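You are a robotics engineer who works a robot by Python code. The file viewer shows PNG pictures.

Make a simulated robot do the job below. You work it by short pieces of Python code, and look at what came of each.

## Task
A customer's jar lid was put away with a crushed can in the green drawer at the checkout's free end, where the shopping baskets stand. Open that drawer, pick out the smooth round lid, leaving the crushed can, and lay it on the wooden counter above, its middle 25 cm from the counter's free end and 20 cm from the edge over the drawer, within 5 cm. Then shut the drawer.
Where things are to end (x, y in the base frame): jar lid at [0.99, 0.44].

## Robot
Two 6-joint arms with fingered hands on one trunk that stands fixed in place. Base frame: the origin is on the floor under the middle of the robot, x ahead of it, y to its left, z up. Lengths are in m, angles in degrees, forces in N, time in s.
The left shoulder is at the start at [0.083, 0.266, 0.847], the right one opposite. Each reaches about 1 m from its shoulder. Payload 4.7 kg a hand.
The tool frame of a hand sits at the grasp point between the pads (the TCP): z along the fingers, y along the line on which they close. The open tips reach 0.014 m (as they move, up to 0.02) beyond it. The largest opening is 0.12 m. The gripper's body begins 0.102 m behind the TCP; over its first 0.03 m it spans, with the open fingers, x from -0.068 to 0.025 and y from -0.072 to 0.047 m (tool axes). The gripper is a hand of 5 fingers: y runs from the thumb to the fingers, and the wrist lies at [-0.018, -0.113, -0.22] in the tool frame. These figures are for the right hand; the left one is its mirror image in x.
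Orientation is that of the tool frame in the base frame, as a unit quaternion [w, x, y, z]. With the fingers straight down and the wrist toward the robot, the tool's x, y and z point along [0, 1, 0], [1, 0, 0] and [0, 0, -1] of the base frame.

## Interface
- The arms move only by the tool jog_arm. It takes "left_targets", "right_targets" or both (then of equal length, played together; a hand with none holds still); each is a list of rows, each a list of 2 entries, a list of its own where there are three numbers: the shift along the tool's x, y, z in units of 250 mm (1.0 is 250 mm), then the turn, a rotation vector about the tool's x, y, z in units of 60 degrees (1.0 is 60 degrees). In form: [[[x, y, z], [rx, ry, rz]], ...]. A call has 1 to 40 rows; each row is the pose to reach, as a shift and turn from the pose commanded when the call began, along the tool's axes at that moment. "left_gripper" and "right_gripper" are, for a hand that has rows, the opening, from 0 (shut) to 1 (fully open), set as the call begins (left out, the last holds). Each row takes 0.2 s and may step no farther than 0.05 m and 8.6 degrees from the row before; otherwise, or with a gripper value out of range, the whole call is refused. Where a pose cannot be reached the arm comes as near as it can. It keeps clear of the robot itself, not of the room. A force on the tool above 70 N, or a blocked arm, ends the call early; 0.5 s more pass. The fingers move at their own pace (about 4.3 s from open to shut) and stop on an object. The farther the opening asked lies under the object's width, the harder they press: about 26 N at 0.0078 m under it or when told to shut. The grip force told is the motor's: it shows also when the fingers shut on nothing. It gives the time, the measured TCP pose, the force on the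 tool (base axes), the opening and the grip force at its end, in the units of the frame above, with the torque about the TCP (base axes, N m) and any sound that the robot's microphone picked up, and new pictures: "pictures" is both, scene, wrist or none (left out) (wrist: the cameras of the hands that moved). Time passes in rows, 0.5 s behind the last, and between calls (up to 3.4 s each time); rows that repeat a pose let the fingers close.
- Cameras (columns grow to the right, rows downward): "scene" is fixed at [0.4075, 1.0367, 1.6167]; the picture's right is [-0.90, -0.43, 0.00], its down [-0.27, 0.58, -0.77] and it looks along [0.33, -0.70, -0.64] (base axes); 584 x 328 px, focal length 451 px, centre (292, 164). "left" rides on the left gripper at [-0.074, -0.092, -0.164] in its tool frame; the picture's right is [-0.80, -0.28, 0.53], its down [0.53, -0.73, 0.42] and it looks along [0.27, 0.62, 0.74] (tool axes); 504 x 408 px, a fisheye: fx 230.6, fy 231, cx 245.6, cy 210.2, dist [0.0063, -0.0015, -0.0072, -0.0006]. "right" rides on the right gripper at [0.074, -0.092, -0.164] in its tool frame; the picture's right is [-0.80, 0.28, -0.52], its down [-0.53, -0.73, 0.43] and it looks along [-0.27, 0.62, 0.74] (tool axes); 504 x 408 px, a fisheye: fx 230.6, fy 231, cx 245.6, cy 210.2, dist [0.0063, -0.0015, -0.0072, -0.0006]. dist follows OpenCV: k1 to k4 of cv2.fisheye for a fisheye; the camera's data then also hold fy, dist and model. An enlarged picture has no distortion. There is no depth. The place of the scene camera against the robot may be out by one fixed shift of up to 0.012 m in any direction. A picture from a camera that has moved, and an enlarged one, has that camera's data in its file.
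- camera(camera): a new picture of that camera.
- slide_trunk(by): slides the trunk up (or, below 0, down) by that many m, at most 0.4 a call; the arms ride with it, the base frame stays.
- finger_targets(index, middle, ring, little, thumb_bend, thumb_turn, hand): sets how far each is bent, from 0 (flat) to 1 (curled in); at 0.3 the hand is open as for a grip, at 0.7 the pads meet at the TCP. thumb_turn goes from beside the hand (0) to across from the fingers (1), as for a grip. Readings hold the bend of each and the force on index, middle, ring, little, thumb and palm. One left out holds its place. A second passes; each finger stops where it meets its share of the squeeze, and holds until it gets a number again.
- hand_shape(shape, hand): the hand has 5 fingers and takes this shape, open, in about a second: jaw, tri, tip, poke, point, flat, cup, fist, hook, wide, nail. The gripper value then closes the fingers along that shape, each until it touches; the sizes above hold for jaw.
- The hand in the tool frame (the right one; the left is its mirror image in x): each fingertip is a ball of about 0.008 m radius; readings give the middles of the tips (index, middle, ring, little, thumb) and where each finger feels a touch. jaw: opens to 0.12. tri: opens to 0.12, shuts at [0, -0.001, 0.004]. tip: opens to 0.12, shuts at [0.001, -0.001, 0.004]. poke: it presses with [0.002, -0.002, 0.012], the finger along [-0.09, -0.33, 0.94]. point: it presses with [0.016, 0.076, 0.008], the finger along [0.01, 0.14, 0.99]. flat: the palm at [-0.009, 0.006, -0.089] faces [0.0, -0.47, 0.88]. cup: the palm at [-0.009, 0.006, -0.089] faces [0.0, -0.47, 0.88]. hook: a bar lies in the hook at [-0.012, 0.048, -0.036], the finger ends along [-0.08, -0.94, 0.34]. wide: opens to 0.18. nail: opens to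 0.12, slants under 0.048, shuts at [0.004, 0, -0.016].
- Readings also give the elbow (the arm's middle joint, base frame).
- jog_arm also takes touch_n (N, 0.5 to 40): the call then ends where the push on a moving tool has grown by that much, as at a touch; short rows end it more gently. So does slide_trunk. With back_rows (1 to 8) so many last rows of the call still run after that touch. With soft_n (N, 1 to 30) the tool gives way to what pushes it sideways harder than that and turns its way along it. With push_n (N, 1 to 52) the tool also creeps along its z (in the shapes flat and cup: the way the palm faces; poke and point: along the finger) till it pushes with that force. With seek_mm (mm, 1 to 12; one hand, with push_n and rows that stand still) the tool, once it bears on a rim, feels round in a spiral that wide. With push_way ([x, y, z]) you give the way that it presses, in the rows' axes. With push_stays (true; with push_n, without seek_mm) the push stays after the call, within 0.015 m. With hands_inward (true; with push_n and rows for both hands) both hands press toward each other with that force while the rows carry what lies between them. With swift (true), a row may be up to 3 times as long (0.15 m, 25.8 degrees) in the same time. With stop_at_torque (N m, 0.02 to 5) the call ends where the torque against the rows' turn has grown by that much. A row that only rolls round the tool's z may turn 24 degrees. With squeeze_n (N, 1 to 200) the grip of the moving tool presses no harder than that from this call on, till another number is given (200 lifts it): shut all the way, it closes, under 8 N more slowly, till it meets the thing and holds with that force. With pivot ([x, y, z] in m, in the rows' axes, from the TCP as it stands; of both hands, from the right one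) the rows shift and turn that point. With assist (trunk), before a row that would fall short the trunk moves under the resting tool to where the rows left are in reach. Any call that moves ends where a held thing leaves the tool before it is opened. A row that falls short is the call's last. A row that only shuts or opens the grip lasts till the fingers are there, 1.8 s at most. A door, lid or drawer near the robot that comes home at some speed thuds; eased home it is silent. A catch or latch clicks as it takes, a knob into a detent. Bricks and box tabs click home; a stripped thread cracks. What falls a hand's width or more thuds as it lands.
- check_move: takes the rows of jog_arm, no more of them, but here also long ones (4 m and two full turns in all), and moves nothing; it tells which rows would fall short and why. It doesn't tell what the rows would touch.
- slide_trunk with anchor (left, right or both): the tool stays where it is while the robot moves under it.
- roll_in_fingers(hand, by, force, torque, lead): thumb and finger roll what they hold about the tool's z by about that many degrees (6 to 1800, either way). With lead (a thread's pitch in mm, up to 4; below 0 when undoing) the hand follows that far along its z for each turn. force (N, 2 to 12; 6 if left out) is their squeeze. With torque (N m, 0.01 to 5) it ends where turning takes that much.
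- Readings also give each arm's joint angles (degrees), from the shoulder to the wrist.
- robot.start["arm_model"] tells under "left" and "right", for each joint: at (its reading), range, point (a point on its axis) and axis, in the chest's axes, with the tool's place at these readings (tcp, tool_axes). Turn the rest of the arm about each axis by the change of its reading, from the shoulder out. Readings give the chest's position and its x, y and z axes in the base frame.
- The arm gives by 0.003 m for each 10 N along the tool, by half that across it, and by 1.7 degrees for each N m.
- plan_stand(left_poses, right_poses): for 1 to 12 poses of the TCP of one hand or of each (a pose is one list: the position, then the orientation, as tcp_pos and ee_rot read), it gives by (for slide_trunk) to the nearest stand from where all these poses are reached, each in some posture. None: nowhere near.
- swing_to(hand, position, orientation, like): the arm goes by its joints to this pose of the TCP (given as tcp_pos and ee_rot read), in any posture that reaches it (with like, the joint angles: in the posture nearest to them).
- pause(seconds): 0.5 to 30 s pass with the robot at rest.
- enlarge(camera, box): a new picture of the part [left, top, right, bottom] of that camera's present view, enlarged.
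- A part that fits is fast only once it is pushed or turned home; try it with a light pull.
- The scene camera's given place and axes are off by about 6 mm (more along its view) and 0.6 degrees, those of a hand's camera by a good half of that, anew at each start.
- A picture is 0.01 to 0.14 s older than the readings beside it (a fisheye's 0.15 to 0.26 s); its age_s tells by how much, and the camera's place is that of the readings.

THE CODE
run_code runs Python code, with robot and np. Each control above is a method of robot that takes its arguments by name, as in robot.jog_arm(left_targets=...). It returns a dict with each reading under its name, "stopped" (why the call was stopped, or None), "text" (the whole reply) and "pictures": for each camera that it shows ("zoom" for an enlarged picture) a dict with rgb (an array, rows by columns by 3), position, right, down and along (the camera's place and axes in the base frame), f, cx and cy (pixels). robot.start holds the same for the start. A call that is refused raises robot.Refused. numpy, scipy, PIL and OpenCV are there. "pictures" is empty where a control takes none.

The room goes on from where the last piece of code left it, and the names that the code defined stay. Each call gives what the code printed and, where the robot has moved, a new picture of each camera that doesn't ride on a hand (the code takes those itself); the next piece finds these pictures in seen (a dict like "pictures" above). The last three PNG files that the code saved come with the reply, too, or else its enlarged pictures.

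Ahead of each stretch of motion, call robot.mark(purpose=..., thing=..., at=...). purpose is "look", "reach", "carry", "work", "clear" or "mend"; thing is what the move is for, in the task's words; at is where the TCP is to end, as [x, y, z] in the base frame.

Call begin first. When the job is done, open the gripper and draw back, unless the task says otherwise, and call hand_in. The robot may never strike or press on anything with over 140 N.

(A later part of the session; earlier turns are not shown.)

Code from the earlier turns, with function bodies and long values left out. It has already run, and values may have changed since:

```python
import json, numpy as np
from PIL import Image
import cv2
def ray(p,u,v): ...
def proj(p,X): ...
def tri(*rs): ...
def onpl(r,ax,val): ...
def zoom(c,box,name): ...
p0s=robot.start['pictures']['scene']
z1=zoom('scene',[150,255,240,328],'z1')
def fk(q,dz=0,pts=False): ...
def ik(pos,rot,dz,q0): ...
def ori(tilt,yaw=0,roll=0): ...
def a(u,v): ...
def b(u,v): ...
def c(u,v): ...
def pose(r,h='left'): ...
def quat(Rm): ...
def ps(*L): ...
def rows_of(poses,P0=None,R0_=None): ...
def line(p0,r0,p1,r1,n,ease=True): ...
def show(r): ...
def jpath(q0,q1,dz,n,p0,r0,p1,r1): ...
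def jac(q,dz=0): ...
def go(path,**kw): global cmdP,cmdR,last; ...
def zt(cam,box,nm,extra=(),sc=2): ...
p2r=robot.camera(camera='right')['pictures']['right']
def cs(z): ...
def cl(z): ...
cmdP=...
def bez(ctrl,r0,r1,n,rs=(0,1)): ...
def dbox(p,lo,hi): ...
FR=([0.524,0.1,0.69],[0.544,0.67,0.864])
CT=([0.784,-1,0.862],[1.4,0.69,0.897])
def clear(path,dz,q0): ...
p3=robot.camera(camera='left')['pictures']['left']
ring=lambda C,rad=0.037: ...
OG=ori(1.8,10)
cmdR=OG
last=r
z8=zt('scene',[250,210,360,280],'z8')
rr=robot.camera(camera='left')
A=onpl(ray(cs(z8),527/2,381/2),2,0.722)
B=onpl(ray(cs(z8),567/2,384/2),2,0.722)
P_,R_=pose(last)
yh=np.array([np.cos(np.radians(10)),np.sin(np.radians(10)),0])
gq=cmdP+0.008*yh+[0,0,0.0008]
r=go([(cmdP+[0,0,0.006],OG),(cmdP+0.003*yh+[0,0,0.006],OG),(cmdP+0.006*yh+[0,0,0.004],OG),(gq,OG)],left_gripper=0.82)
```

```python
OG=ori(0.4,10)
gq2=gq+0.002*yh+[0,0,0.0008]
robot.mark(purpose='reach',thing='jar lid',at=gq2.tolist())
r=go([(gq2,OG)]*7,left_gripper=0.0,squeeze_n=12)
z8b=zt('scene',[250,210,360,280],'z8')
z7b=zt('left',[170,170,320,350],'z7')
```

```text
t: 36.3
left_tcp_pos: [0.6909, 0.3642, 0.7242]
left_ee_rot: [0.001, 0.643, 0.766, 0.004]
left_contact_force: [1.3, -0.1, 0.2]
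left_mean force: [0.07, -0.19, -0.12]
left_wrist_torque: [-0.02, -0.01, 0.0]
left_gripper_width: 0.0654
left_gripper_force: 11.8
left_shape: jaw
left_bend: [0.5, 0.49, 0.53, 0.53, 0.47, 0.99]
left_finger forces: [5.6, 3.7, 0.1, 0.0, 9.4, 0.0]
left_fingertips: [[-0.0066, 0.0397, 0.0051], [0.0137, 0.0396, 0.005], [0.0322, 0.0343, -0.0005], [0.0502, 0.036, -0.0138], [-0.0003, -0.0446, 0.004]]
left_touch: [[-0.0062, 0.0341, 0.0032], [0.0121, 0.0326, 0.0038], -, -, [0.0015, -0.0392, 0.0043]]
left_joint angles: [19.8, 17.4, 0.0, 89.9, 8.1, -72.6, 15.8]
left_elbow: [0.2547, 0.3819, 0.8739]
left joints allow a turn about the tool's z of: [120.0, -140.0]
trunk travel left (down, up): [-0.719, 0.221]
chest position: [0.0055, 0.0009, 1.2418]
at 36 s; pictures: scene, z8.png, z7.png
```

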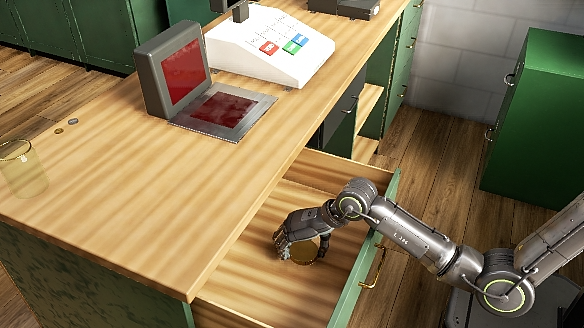

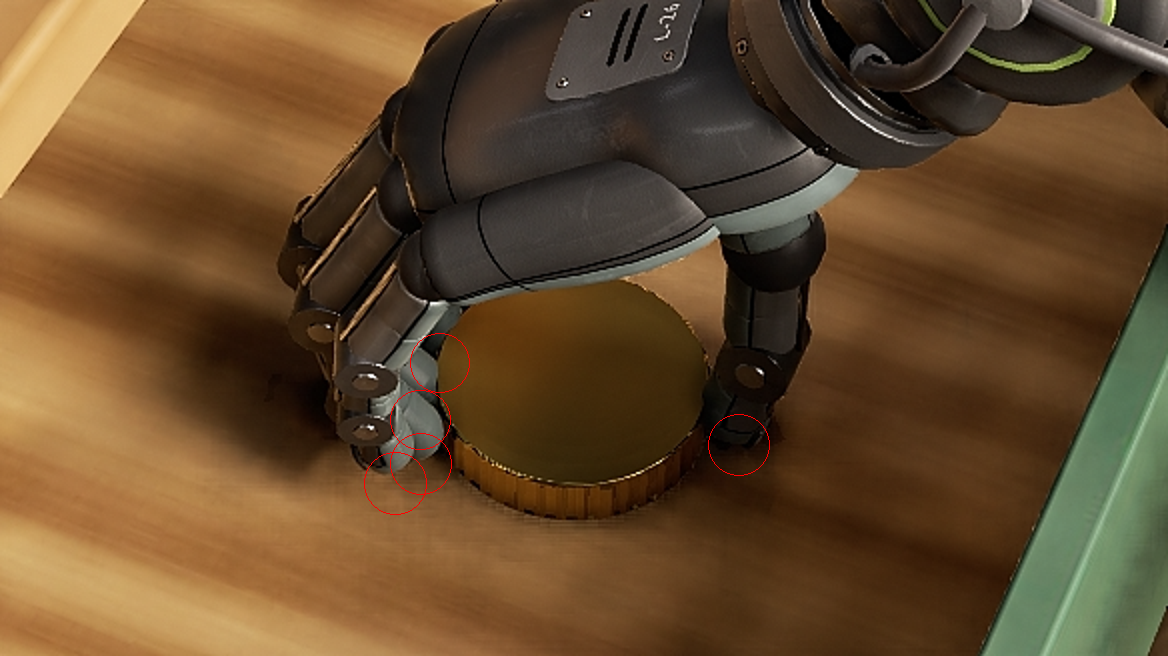

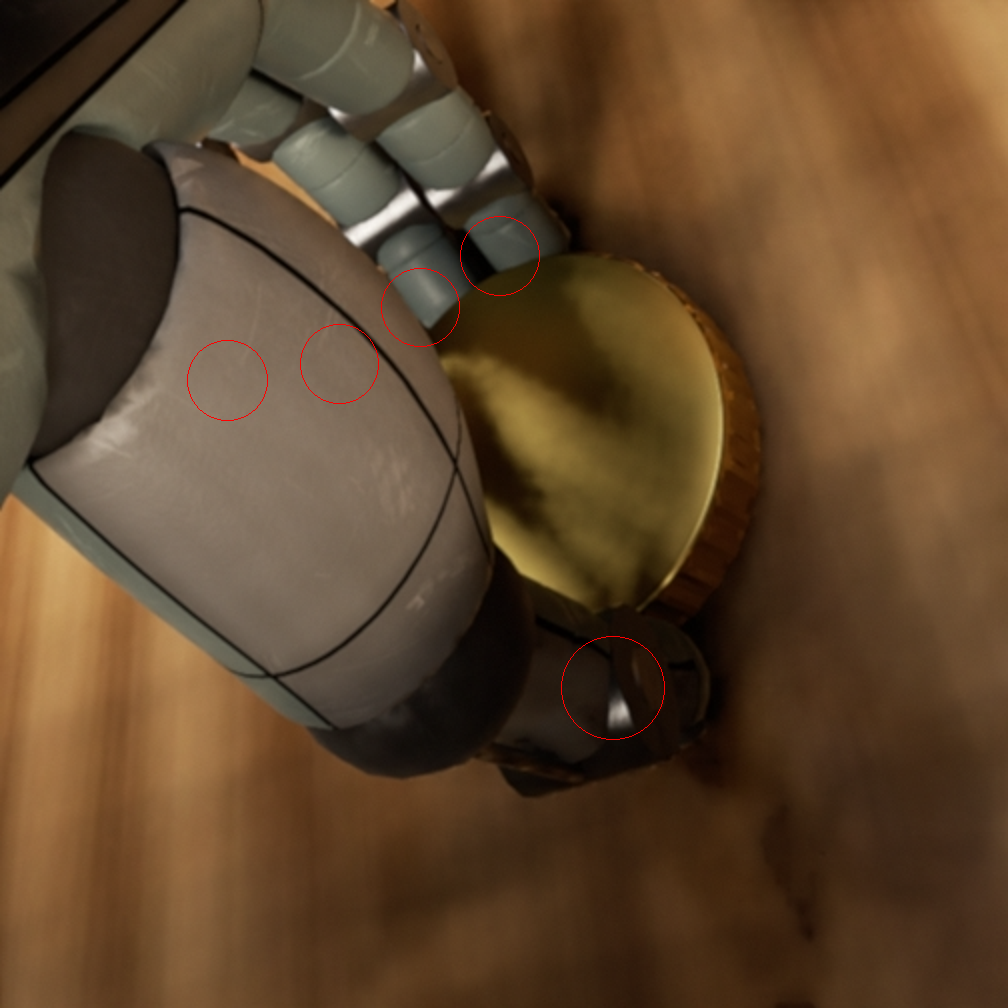

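```python
for tilt,x in ((7,0.968),(8,0.972),(9,0.975)):
    OP=ori(tilt,18);pe=np.array([x,0.437,1.01])
    path=bez([cmdP,[0.675,0.362,1.0],[0.74,0.38,1.02],pe],cmdR,OP,24,(0.3,0.9))
    print(tilt,x,ik(pe,OP,0.40,[70,30,0,40,15,-55,5]),robot.check_move(left_targets=rows_of(path))['text'])
OP=ori(8,18);pe=np.array([0.972,0.437,1.01])
path=bez([cmdP,[0.675,0.362,1.0],[0.74,0.38,1.02],pe],cmdR,OP,24,(0.3,0.9))
clear(path,0.40,last['left_joint angles'])
print(fk(last['left_joint angles'],0.4)[0],last['left_tcp_pos'])
```

```text
7 0.968 (array([ 76.1119,  27.1596,   0.    ,  16.5   ,  10.8914, -52.2255,
        12.2451]), np.float64(6.4786697575500395e-12)) every row is in reach
left fingertips at the last pose, as now bent (base frame): [[1.008, 0.441, 1.009], [1.001, 0.461, 1.009], [0.99, 0.477, 1.014], [0.985, 0.493, 1.028], [0.926, 0.422, 1.0]]
8 0.972 (array([ 76.6495,  27.0005,   0.    ,  14.9076,  10.5443, -50.1804,
        12.324 ]), np.float64(1.077322879539278e-09)) every row is in reach
left fingertips at the last pose, as now bent (base frame): [[1.012, 0.441, 1.01], [1.005, 0.461, 1.01], [0.994, 0.477, 1.015], [0.989, 0.493, 1.029], [0.93, 0.422, 1.0]]
9 0.975 (array([ 76.0027,  26.877 ,   0.    ,  16.058 ,  10.1324, -49.6823,
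        12.818 ]), np.float64(1.0070388434569135e-11)) every row is in reach
left fingertips at the last pose, as now bent (base frame): [[1.015, 0.441, 1.011], [1.008, 0.461, 1.011], [0.997, 0.477, 1.015], [0.992, 0.493, 1.029], [0.933, 0.422, 0.999]]
[0.6917 0.3649 0.7337] [ 21.  18.  90.   9. -73.  16.] 0.0 front 0.027 counter 0.083
[0.691  0.3648 0.7467] [ 21.  18.  91.   9. -75.  16.] 0.0 front 0.037 counter 0.071
[0.6903 0.3647 0.7623] [ 21.  19.  93.  10. -78.  17.] 0.0 front 0.048 counter 0.056
[0.6898 0.3647 0.7804] [ 22.  20.  95.  10. -80.  17.] 0.0 front 0.060 counter 0.040
[0.6896 0.3648 0.8006] [ 23.  21.  97.  11. -83.  18.] 0.0 front 0.067 counter 0.023
[0.69   0.365  0.8227] [ 24.  22.  99.  12. -86.  19.] 0.0 front 0.068 counter 0.012
[0.6912 0.3655 0.8463] [ 26.  23. 101.  13. -89.  19.] 0.0 front 0.069 counter 0.010
[0.6937 0.3663 0.8712] [ 28.  24. 102.  15. -92.  20.] 0.0 front 0.072 counter 0.010
[0.6981 0.3676 0.8969] [ 30.  25. 103.  15. -95.  21.] 0.0 front 0.081 counter 0.011
[0.7054 0.3696 0.9226] [ 32.  27. 103.  16. -97.  22.] 0.0 front 0.098 counter 0.017
[0.7168 0.3727 0.9473] [ 35.  28. 103.  16. -98.  23.] 0.0 front 0.121 counter 0.038
[0.7333 0.3771 0.9691] [ 38.  28. 100.  17. -99.  23.] 0.0 front 0.137 counter 0.061
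[0.7545 0.3826 0.9859] [ 41.  29.  97.  16. -98.  23.] 0.0 front 0.147 counter 0.078
[0.7786 0.3888 0.9972] [ 44.  29.  92.  16. -95.  22.] 0.0 front 0.157 counter 0.090
[0.8037 0.3952 1.0043] [ 46.  29.  86.  15. -92.  22.] 0.0 front 0.166 counter 0.098
[0.8287 0.4014 1.0084] [ 49.  29.  80.  14. -89.  21.] 0.0 front 0.175 counter 0.094
[0.8528 0.4075 1.0106] [ 52.  28.  74.  13. -85.  20.] 0.0 front 0.185 counter 0.093
[0.8758 0.4132 1.0116] [ 54.  28.  68.  12. -81.  19.] 0.0 front 0.194 counter 0.093
[0.8972 0.4185 1.0119] [ 57.  28.  61.  11. -77.  19.] 0.0 front 0.205 counter 0.093
[0.9168 0.4234 1.0118] [ 60.  28.  55.  11. -73.  18.] 0.0 front 0.217 counter 0.092
[0.9344 0.4277 1.0114] [ 63.  27.  47.  10. -68.  17.] 0.0 front 0.232 counter 0.092
[0.9496 0.4315 1.0109] [ 67.  27.  39.  10. -64.  16.] 0.0 front 0.249 counter 0.091
[0.9622 0.4346 1.0104] [ 71.  27.  29.  10. -58.  14.] 0.0 front 0.268 counter 0.091
[0.972 0.437 1.01 ] [ 77.  27.  15.  11. -50.  12.] 0.0 front 0.298 counter 0.090
[0.6872 0.3631 0.7274] [0.6909, 0.3642, 0.7242]
at 36 s; pictures: scene
```

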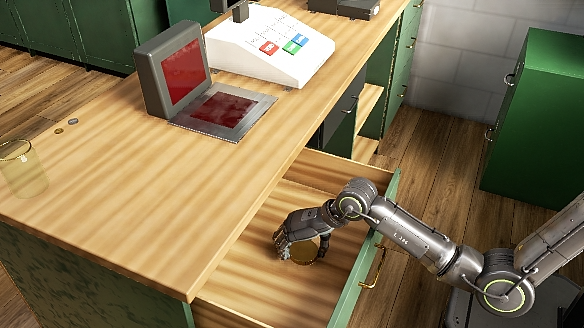

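```python
OP=ori(8,18);pe=np.array([0.972,0.436,1.005])
path=bez([cmdP,[0.675,0.362,1.0],[0.74,0.38,1.015],pe],cmdR,OP,25,(0.3,0.9))
robot.mark(purpose='carry',thing='jar lid',at=[0.972,0.436,0.918])
r=go(path)
z8b=zt('scene',[80,70,260,220],'z8')
z7b=zt('left',[170,170,320,350],'z7')
p4r=robot.camera(camera='right')['pictures']['right'];Image.fromarray(p4r['rgb']).resize((1008,816),Image.LANCZOS).save('right.png')
```

```text
t: 42.0
left_tcp_pos: [0.975, 0.4365, 1.0042]
left_ee_rot: [0.037, 0.59, 0.805, 0.053]
left_contact_force: [0.6, 0.3, 1.0]
left_wrist_torque: [-0.03, 0.01, 0.02]
left_gripper_width: 0.0644
left_gripper_force: 12.1
left_shape: jaw
left_bend: [0.5, 0.5, 0.55, 0.55, 0.47, 0.99]
left_finger forces: [7.3, 4.8, 0.0, 0.0, 11.6, 0.0]
left_fingertips: [[-0.0073, 0.0376, 0.0055], [0.0124, 0.0381, 0.005], [0.0338, 0.032, 0.0004], [0.0497, 0.034, -0.0141], [-0.0023, -0.0451, 0.0038]]
left_touch: [[-0.0061, 0.0324, 0.0034], [0.0104, 0.0319, 0.0033], -, -, [-0.0001, -0.0389, 0.0039]]
left_joint angles: [74.9, 26.9, 0.0, 19.3, 10.4, -52.9, 12.6]
left_elbow: [0.5048, 0.353, 1.2066]
left joints allow a turn about the tool's z of: [10.0, -10.0]
trunk travel left (down, up): [-0.719, 0.221]
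chest position: [0.0059, 0.0008, 1.2407]
at 42 s; pictures: scene, z8.png, z7.png, right.png
```

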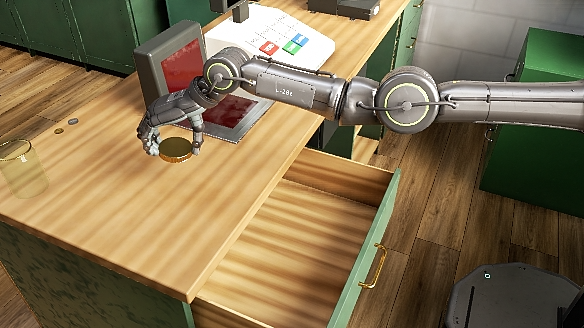

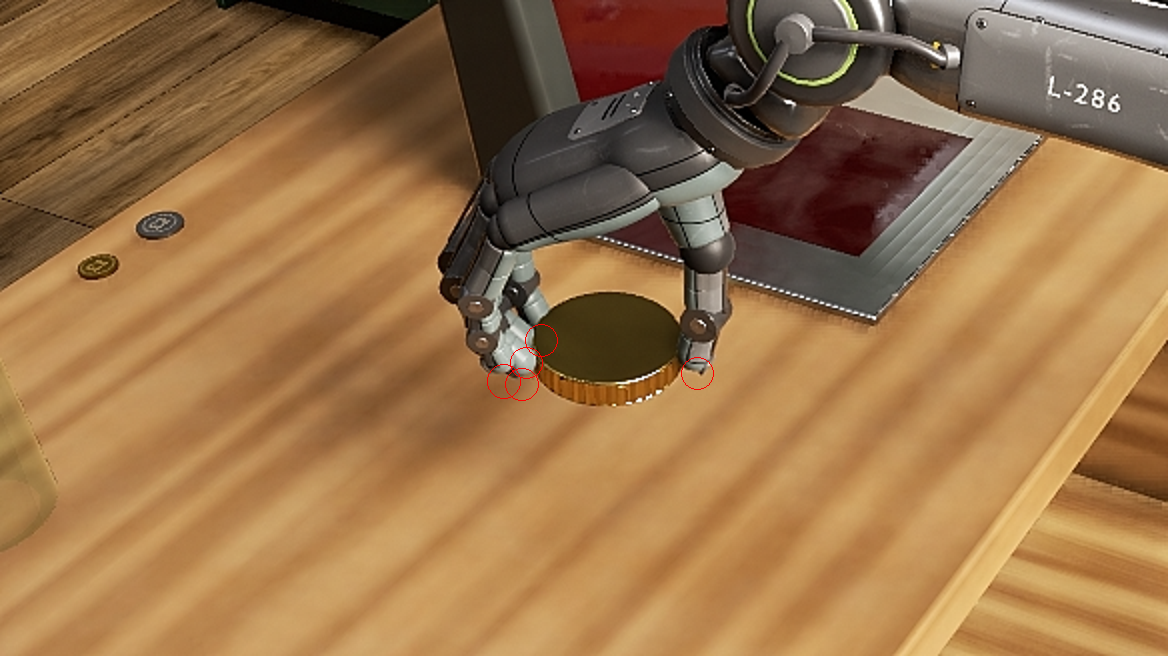

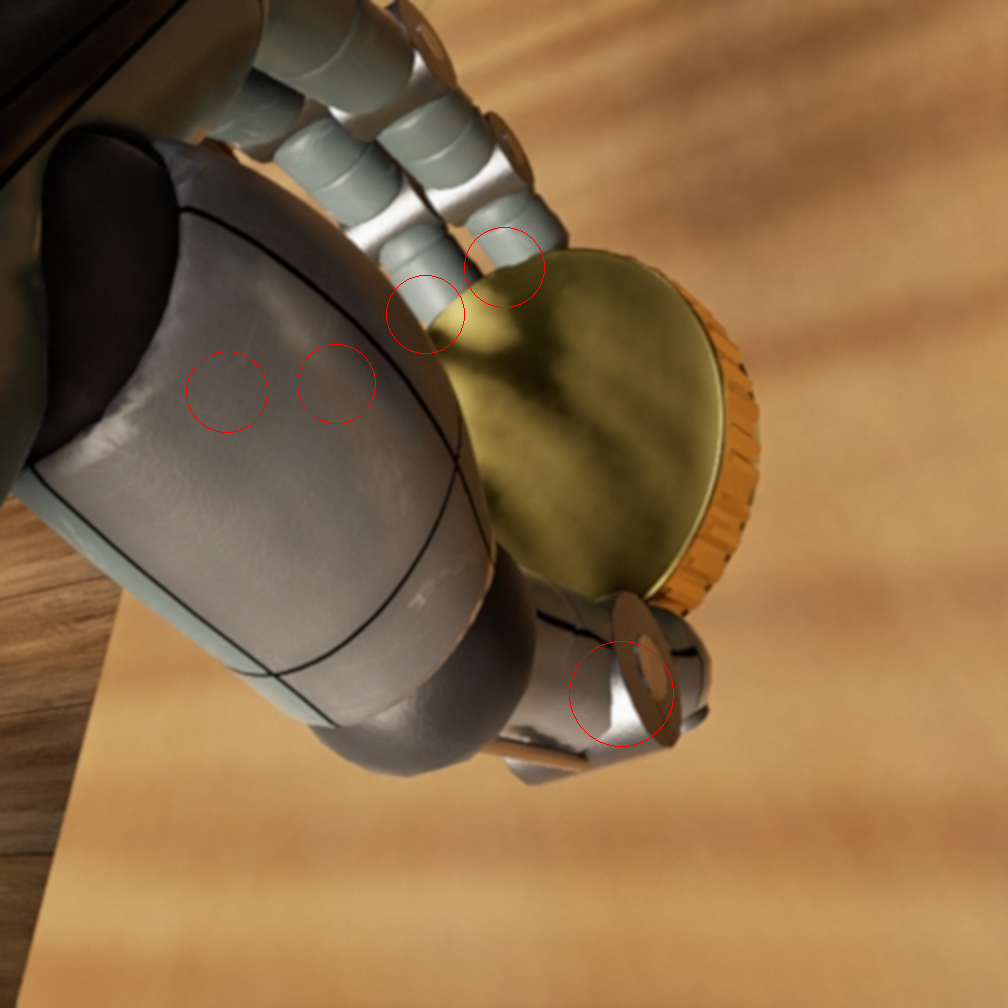

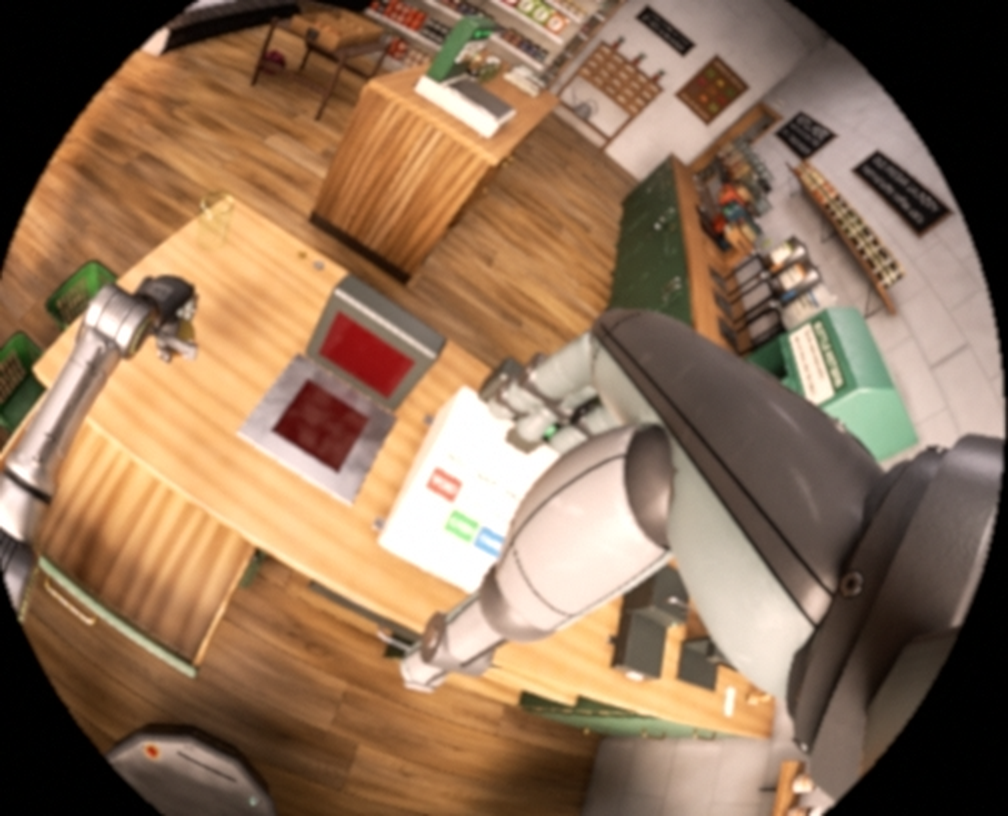

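```python
r=robot.slide_trunk(by=-0.074);last=r;show(r)
cmdP=pe+[0,0,-0.074];cmdR=OP
path=[(cmdP+[0,0,-d],OP) for d in [0.003,0.006]+list(np.arange(0.0075,0.026,0.0015))]
ck=robot.check_move(left_targets=rows_of(path))['text'];print(ck)
if r['stopped'] is None and ck.startswith('every') and r['left_contact_force'][2]<2:
    r=go(path,touch_n=2.0)
z8b=zt('scene',[110,110,270,220],'z8')
z7b=zt('left',[170,170,320,350],'z7')
```

```text
{'stopped': None, 't': 43.6, 'left_tcp_pos': [0.9748, 0.4346, 0.9311], 'left_ee_rot': [0.039, 0.589, 0.805, 0.058], 'left_contact_force': [-0.5, 0.0, 0.6], 'left_wrist_torque': [0.01, -0.03, -0.01], 'left_gripper_width': 0.0644, 'left_gripper_force': 12.1, 'left_shape': 'jaw', 'left_bend': [0.5, 0.5, 0.55, 0.55, 0.47, 0.99], 'left_finger forces': [6.6, 5.2, 0.1, 0.0, 11.7, 0.0], 'left_fingertips': [[-0.0083, 0.0378, 0.0042], [0.0124, 0.0381, 0.005], [0.0338, 0.032, 0.0004], [0.0497, 0.034, -0.0141], [-0.0012, -0.0458, 0.0037]], 'left_touch': [[-0.0056, 0.0316, 0.0043], [0.0117, 0.0327, 0.0043], None, None, [0.0014, -0.0392, 0.004]], 'left_joint angles': [73.6, 26.9, 0.0, 22.3, 10.2, -54.1, 13.2], 'left_elbow': [0.5043, 0.3602, 1.12], 'chest position': [0.0067, 0.0007, 1.1691]}
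every row is in reach
left fingertips at the last pose, as now bent (base frame): [[1.011, 0.439, 0.905], [1.004, 0.459, 0.905], [0.992, 0.476, 0.909], [0.987, 0.492, 0.924], [0.929, 0.42, 0.895]]
t: 45.5
left_tcp_pos: [0.9745, 0.4366, 0.9203]
left_ee_rot: [0.037, 0.589, 0.805, 0.057]
left_contact_force: [0.4, -0.6, 0.9]
left_wrist_torque: [-0.02, 0.05, 0.0]
left_gripper_width: 0.0647
left_gripper_force: 11.5
left_shape: jaw
left_bend: [0.5, 0.5, 0.55, 0.55, 0.47, 0.99]
left_finger forces: [6.6, 5.1, 0.0, 0.1, 12.1, 0.0]
left_fingertips: [[-0.0083, 0.0378, 0.0042], [0.0124, 0.0381, 0.005], [0.0338, 0.032, 0.0004], [0.0497, 0.034, -0.0141], [-0.0001, -0.0457, 0.005]]
left_touch: [[-0.0061, 0.0313, 0.0045], [0.0108, 0.0314, 0.0032], -, -, [0.0003, -0.0394, 0.0037]]
left_joint angles: [73.5, 26.7, 0.0, 20.9, 10.2, -52.8, 13.1]
left_elbow: [0.5047, 0.3533, 1.1211]
left joints allow a turn about the tool's z of: [10.0, -10.0]
trunk travel left (down, up): [-0.645, 0.295]
chest position: [0.0069, 0.0007, 1.169]
stopped in row 7 (left hand): the force on the tool changed by as much as was asked; the commanded pose now lies on the row's line, as far along as the tool got
at 45 s; pictures: scene, z8.png, z7.png
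```

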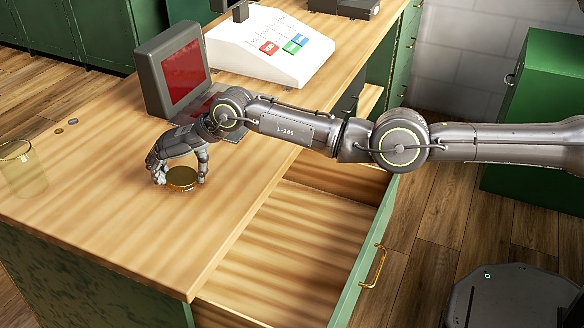

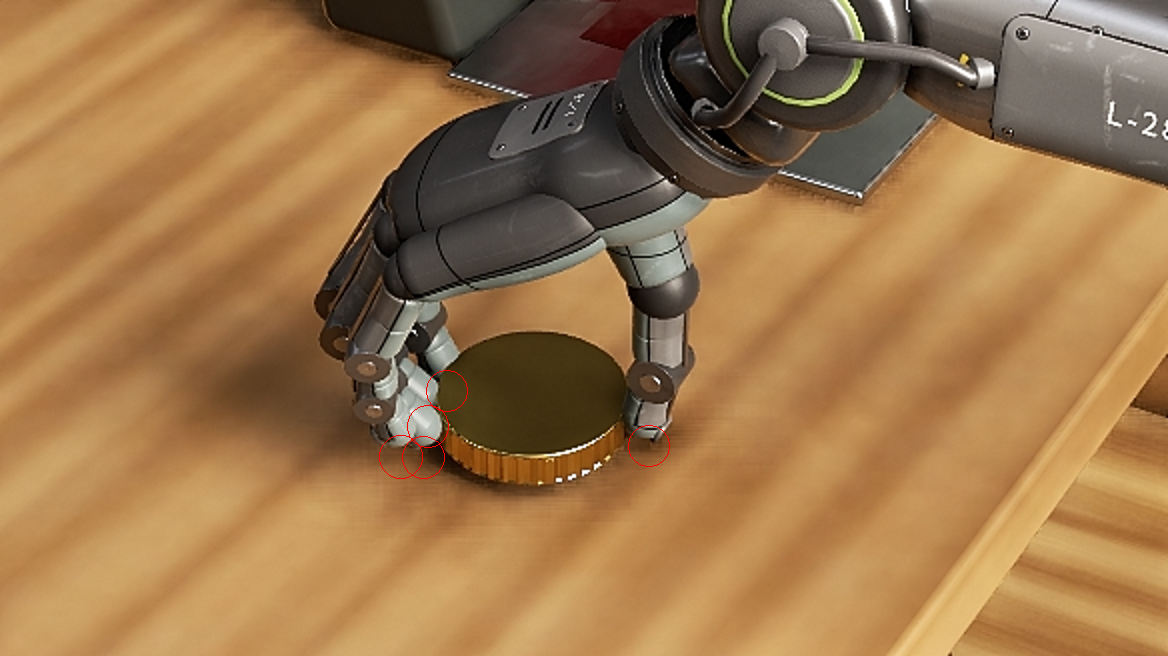

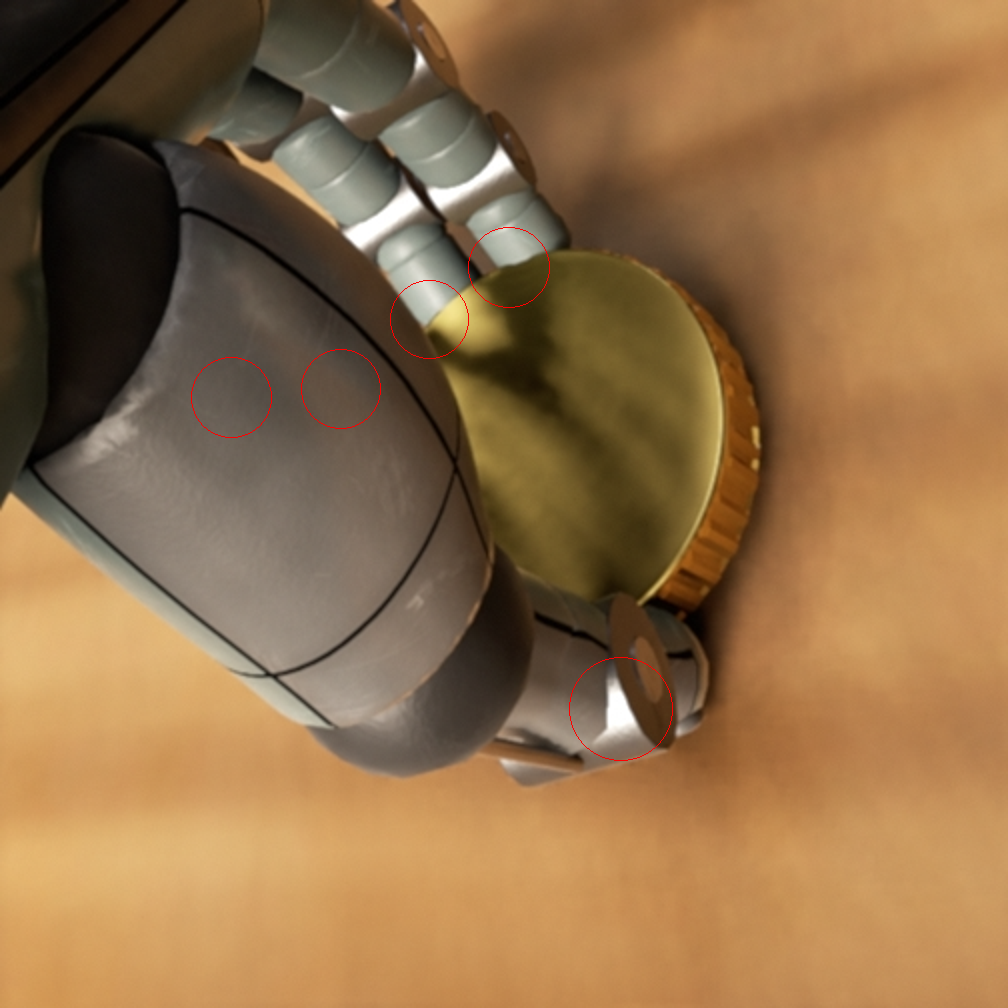

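```python
cmdP=np.array([0.972,0.436,0.9203]);cmdR=OP
up=cmdP+[-0.002,0,0.022]
pre=np.array([0.458,0.385,0.787]);OC=ori(50)
back=bez([up,[0.965,0.436,1.0],[0.70,0.45,0.96],[0.43,0.43,1.02],[0.44,0.39,0.88],pre],OP,OC,28,(0.08,0.8))
clear(back,0.326,last['left_joint angles'])
mask=np.zeros((408,504),np.uint8)
cv2.fillPoly(mask,[(np.array([(0,380),(100,420),(180,350),(330,283),(385,288),(500,385),(500,440),(475,480),(500,560),(590,650),(560,690),(430,620),(305,525),(240,640),(180,690),(130,790),(0,700)])/2).astype(np.int32)],1)
def camat(p,o):
    d=dict(p0left);d['position']=p+o@np.array([-0.074,-0.092,-0.164]);d['right']=o@np.array([-0.80,-0.28,0.53]);d['down']=o@np.array([0.53,-0.73,0.42]);d['along']=o@np.array([0.27,0.62,0.74]);return d
def vis(cam,X,m=True):
    u,v=proj(cam,X)
    if m and (not(0<u<503 and 0<v<407) or mask[int(v),int(u)]): return False
    for s in np.linspace(cam['position'],X,150):
        if dbox(s,*FR)==0 or dbox(s,*CT)==0: return False
    return True
print('back wall',onpl(ray(p3,662/2,108/2),2,0.709),onpl(ray(p3,375/2,280/2),2,0.709))
G=[np.array([x,y,0.72]) for x in np.arange(0.58,1.04,0.04) for y in np.arange(0.16,0.64,0.04)]
U=[X for X in G if not vis(p3,X) and not vis(p2r,X,False) and not (vis(p0s,X,False) and X[1]<0.58)]
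print(np.array(U)[:,:2].tolist())
print([(i,sum(vis(camat(p,o),X) for X in U)) for i,(p,o) in enumerate(back)])
```

```text
[0.9655 0.4362 0.9518] [ 73.  28.  27.  11. -58.  14.] 0.0 front 0.213 counter 0.032
[0.9544 0.4366 0.9593] [ 69.  28.  36.  11. -64.  15.] 0.0 front 0.199 counter 0.040
[0.9392 0.4371 0.9645] [ 66.  29.  44.  11. -69.  16.] 0.0 front 0.184 counter 0.045
[0.9212 0.4376 0.9683] [ 62.  29.  53.  12. -73.  17.] 0.0 front 0.168 counter 0.048
[0.9008 0.438  0.9712] [ 58.  30.  63.  13. -76.  18.] 0.0 front 0.148 counter 0.049
[0.8784 0.4383 0.9733] [ 53.  32.  72.  14. -79.  19.] 0.0 front 0.131 counter 0.049
[0.8543 0.4384 0.9749] [ 49.  33.  80.  16. -80.  21.] 0.0 front 0.117 counter 0.048
[0.8286 0.4384 0.976 ] [ 45.  34.  88.  17. -81.  23.] 0.0 front 0.107 counter 0.049
[0.8017 0.4382 0.9766] [ 41.  36.  96.  18. -82.  24.] 0.0 front 0.104 counter 0.060
[0.7736 0.4377 0.9768] [ 37.  38. 103.  19. -81.  27.] 0.0 front 0.108 counter 0.078
[0.7448 0.4369 0.9764] [ 32.  40. 109.  20. -80.  29.] 0.0 front 0.122 counter 0.093
[0.7153 0.4358 0.9754] [ 27.  43. 116.  21. -79.  32.] 0.0 front 0.126 counter 0.095
[0.6854 0.4344 0.9737] [ 23.  45. 122.  20. -76.  35.] 0.0 front 0.101 counter 0.103
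[0.6554 0.4326 0.9712] [ 17.  48. 127.  19. -73.  39.] 0.0 front 0.077 counter 0.118
[0.6255 0.4304 0.9677] [ 12.  50. 132.  17. -69.  43.] 0.0 front 0.057 counter 0.137
[0.5961 0.4277 0.963 ] [  6.  52. 136.  14. -65.  47.] 0.0 front 0.044 counter 0.158
[0.5675 0.4245 0.9566] [ -0.  54. 140.   9. -60.  50.] 0.0 front 0.036 counter 0.181
[0.5401 0.4207 0.9482] [ -6.  54. 142.   3. -55.  53.] 0.0 front 0.037 counter 0.203
[0.5147 0.4163 0.9372] [-13.  53. 144.  -3. -50.  56.] 0.0 front 0.049 counter 0.225
[0.4923 0.4113 0.9231] [-18.  50. 144. -10. -43.  57.] 0.0011 front 0.066 counter 0.244
[0.4743 0.4059 0.9057] [-23.  46. 143. -14. -36.  56.] 0.0 front 0.081 counter 0.258
[0.4619 0.4006 0.8858] [-25.  41. 142. -15. -33.  53.] 0.0 front 0.062 counter 0.267
[0.455  0.3958 0.8649] [-27.  37. 141. -15. -29.  49.] 0.0 front 0.044 counter 0.272
[0.4524 0.392  0.8449] [-28.  33. 138. -14. -25.  45.] 0.0 front 0.028 counter 0.274
[0.4526 0.3891 0.8267] [-28.  30. 136. -13. -22.  41.] 0.0 front 0.017 counter 0.274
[0.4541 0.387  0.8109] [-28.  28. 134. -11. -19.  38.] 0.0 front 0.012 counter 0.272
[0.4561 0.3857 0.7975] [-28.  26. 131. -10. -17.  35.] 0.0 front 0.010 counter 0.271
[0.458 0.385 0.787] [-28.  25. 130.  -9. -15.  33.] 0.0 front 0.008 counter 0.270
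back wall [1.0766 0.1337 0.709 ] [1.0708 0.5266 0.709 ]
[[0.8200000000000002, 0.6000000000000001], [0.8600000000000002, 0.44000000000000006], [0.8600000000000002, 0.4800000000000001], [0.8600000000000002, 0.5200000000000001], [0.8600000000000002, 0.56], [0.8600000000000002, 0.6000000000000001], [0.9000000000000002, 0.44000000000000006], [0.9000000000000002, 0.4800000000000001], [0.9000000000000002, 0.5200000000000001], [0.9000000000000002, 0.56], [0.9000000000000002, 0.6000000000000001], [0.9400000000000003, 0.4800000000000001], [0.9400000000000003, 0.5200000000000001], [0.9400000000000003, 0.56], [0.9400000000000003, 0.6000000000000001], [0.9800000000000003, 0.4800000000000001], [0.9800000000000003, 0.5200000000000001], [0.9800000000000003, 0.56], [0.9800000000000003, 0.6000000000000001], [1.0200000000000005, 0.5200000000000001], [1.0200000000000005, 0.56], [1.0200000000000005, 0.6000000000000001]]
[(0, 0), (1, 0), (2, 0), (3, 0), (4, 0), (5, 0), (6, 0), (7, 1), (8, 1), (9, 3), (10, 3), (11, 8), (12, 13), (13, 17), (14, 20), (15, 20), (16, 20), (17, 20), (18, 20), (19, 16), (20, 3), (21, 0), (22, 0), (23, 0), (24, 0), (25, 0), (26, 0), (27, 0)]
at 45 s; pictures: none, as the robot has not moved
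```

```python
mid=np.array([0.585,0.425,0.962]);OM=ori(39,5)
path=[(cmdP.copy(),OP),(cmdP+[0,0,0.005],OP),(cmdP+[-0.001,0,0.013],OP),(up,OP)]+bez([up,[0.965,0.436,1.0],[0.75,0.44,0.985],mid],OP,OM,16,(0.1,1))
print(robot.check_move(left_targets=rows_of(path))['text'])
robot.mark(purpose='clear',thing='jar lid',at=mid.tolist())
r=go(path,left_gripper=0.76)
z9=zt('scene',[110,130,270,220],'z9',[[0.99,0.44,0.914]])
p5=robot.camera(camera='left')['pictures']['left'];Image.fromarray(p5['rgb']).resize((1008,816),Image.LANCZOS).save('left.png')
u,v=proj(p5,[0.94,0.5,0.72])
z10=zt('left',[int(u-45),int(v-45),int(u+45),int(v+45)],'z10')
```

```text
every row is in reach
left fingertips at the last pose, as now bent (base frame): [[0.618, 0.419, 0.984], [0.616, 0.44, 0.984], [0.607, 0.46, 0.984], [0.598, 0.476, 0.996], [0.551, 0.422, 0.932]]
t: 51.1
left_tcp_pos: [0.584, 0.4239, 0.9633]
left_ee_rot: [0.224, 0.64, 0.693, 0.246]
left_contact_force: [-0.8, -0.5, -0.5]
left_wrist_torque: [-0.02, 0.01, 0.0]
left_gripper_width: 0.093
left_gripper_force: 0.1
left_shape: jaw
left_bend: [0.39, 0.4, 0.4, 0.4, 0.39, 0.99]
left_finger forces: [0.0, 0.0, 0.1, 0.0, 0.0, 0.0]
left_fingertips: [[-0.007, 0.0543, 0.0048], [0.0133, 0.0533, 0.0044], [0.0329, 0.0537, 0.0005], [0.0505, 0.0565, -0.018], [0.0005, -0.0547, 0.004]]
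left_joint angles: [4.5, 52.6, 0.0, 139.3, 11.6, -65.9, 46.4]
left_elbow: [0.1309, 0.6057, 0.9117]
left joints allow a turn about the tool's z of: [140.0, -60.0]
trunk travel left (down, up): [-0.645, 0.295]
chest position: [0.0051, 0.0034, 1.1676]
at 51 s; pictures: scene, z9.png, left.png, z10.png
```

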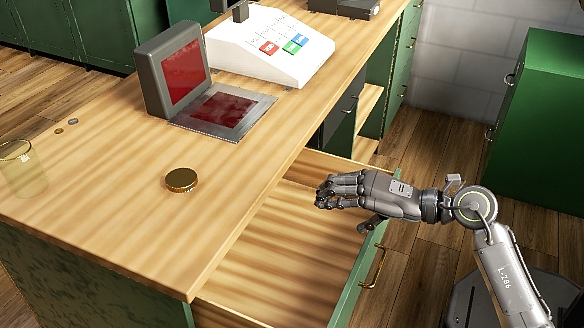

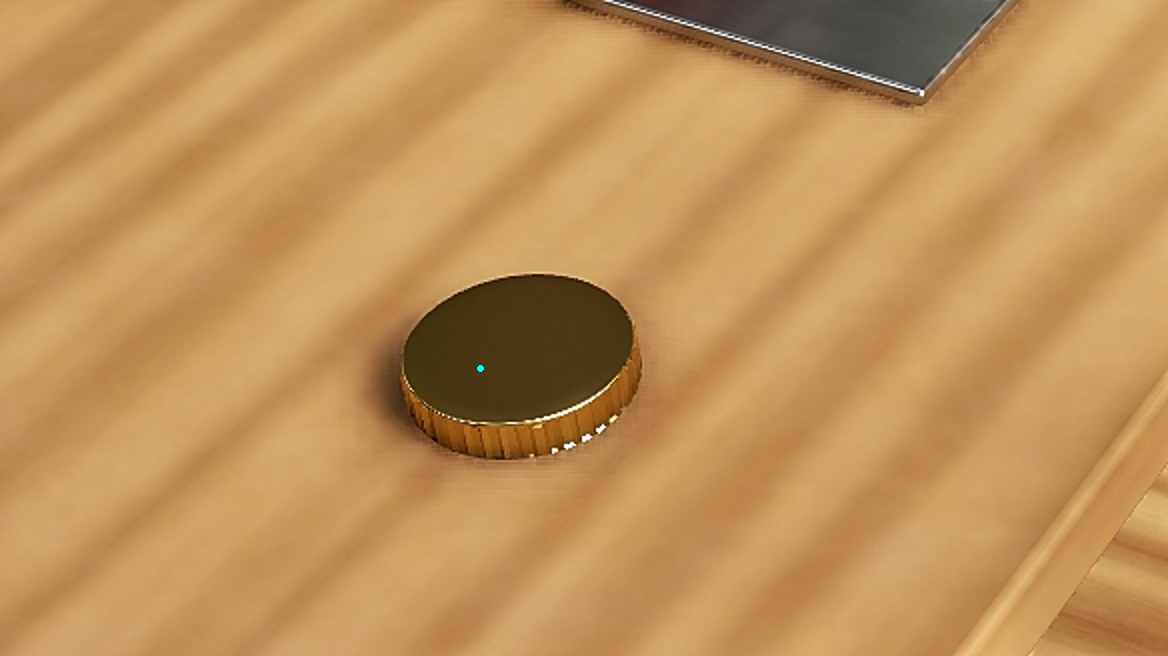

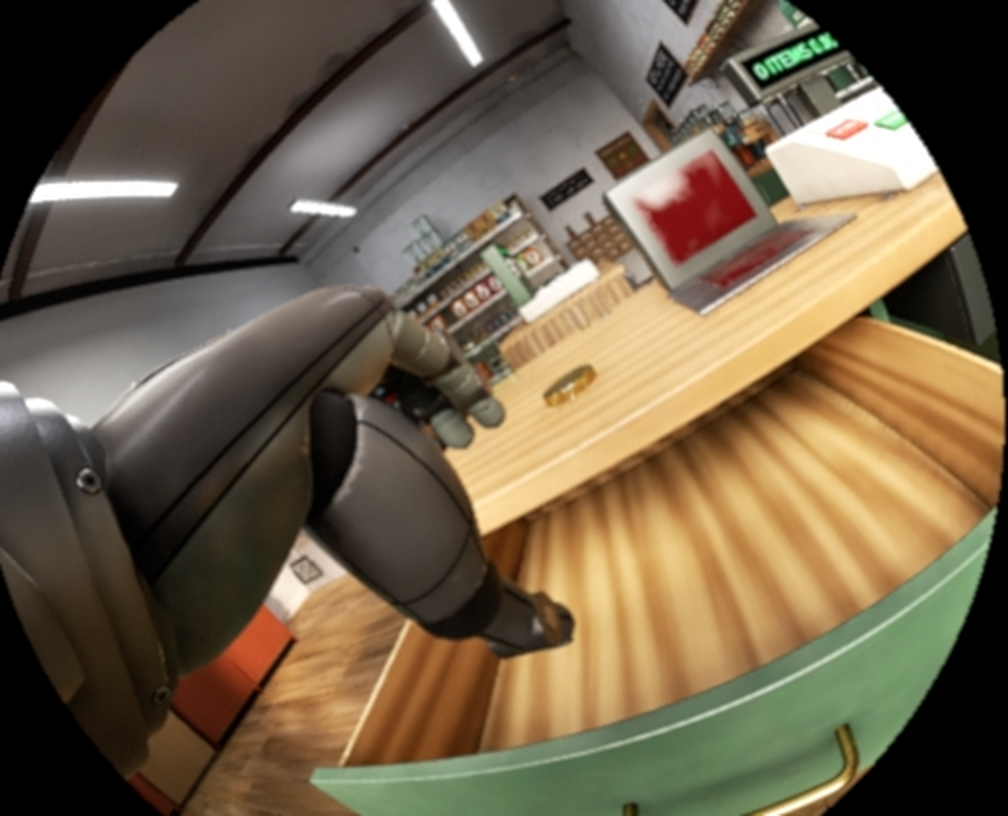

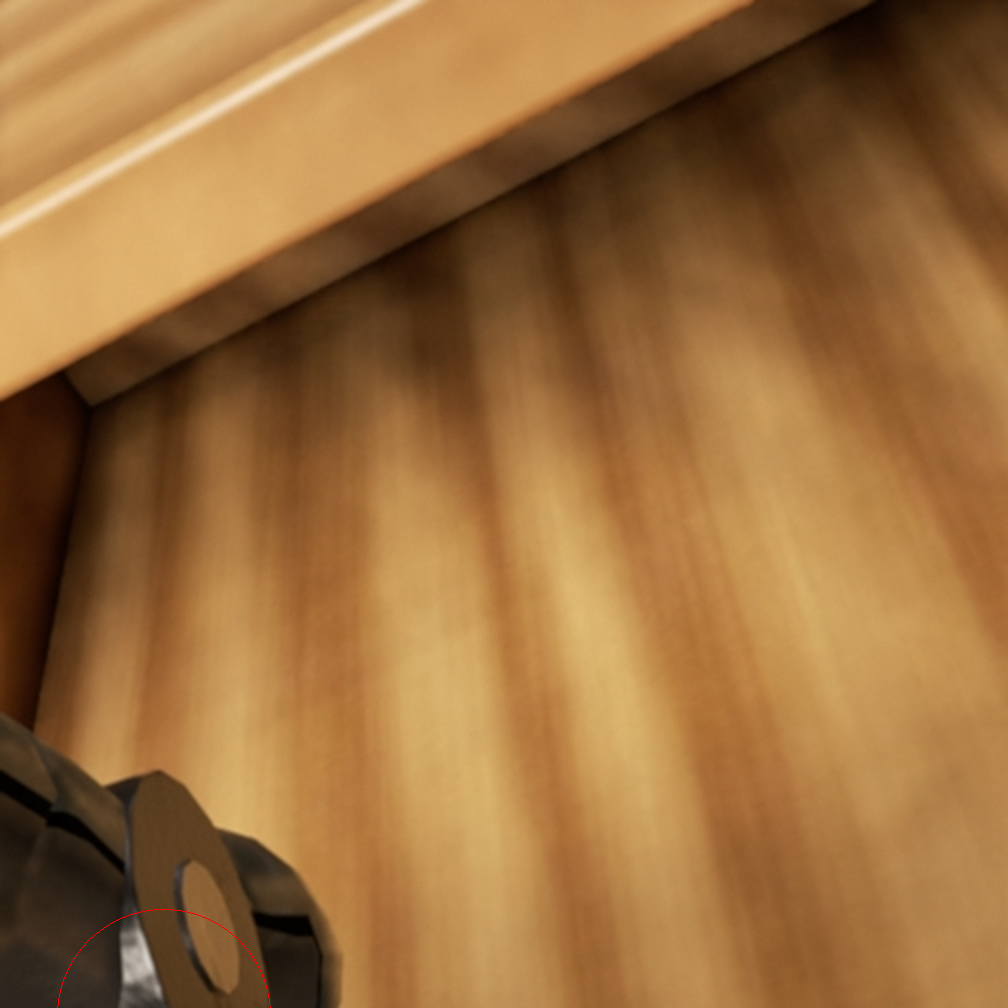

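```python
p5r=robot.camera(camera='right')['pictures']['right']
u,v=proj(p5r,[0.66,0.33,0.71])
z11=zt('right',[max(0,int(u-60)),int(v-70),int(u+70),int(v+70)],'z11')
u,v=proj(p5r,[0.9,0.52,0.9])
z12=zt('right',[max(0,int(u-55)),int(v-55),int(u+55),int(v+55)],'z12',[[0.99,0.44,0.914]])
z13=zt('left',[255,163,315,223],'z13',[[0.99,0.44,0.914]])
Lp=onpl(ray(cs(z9),519/2,348/2),2,0.914);Cn=onpl(ray(cs(z1),258,176),2,0.897);print(Lp,Cn,Lp-Cn)
```

```text
[0.9745 0.4381 0.914 ] [0.7843 0.6848 0.897 ] [ 0.1902 -0.2467  0.017 ]
at 51 s; pictures: z11.png, z12.png, z13.png
```

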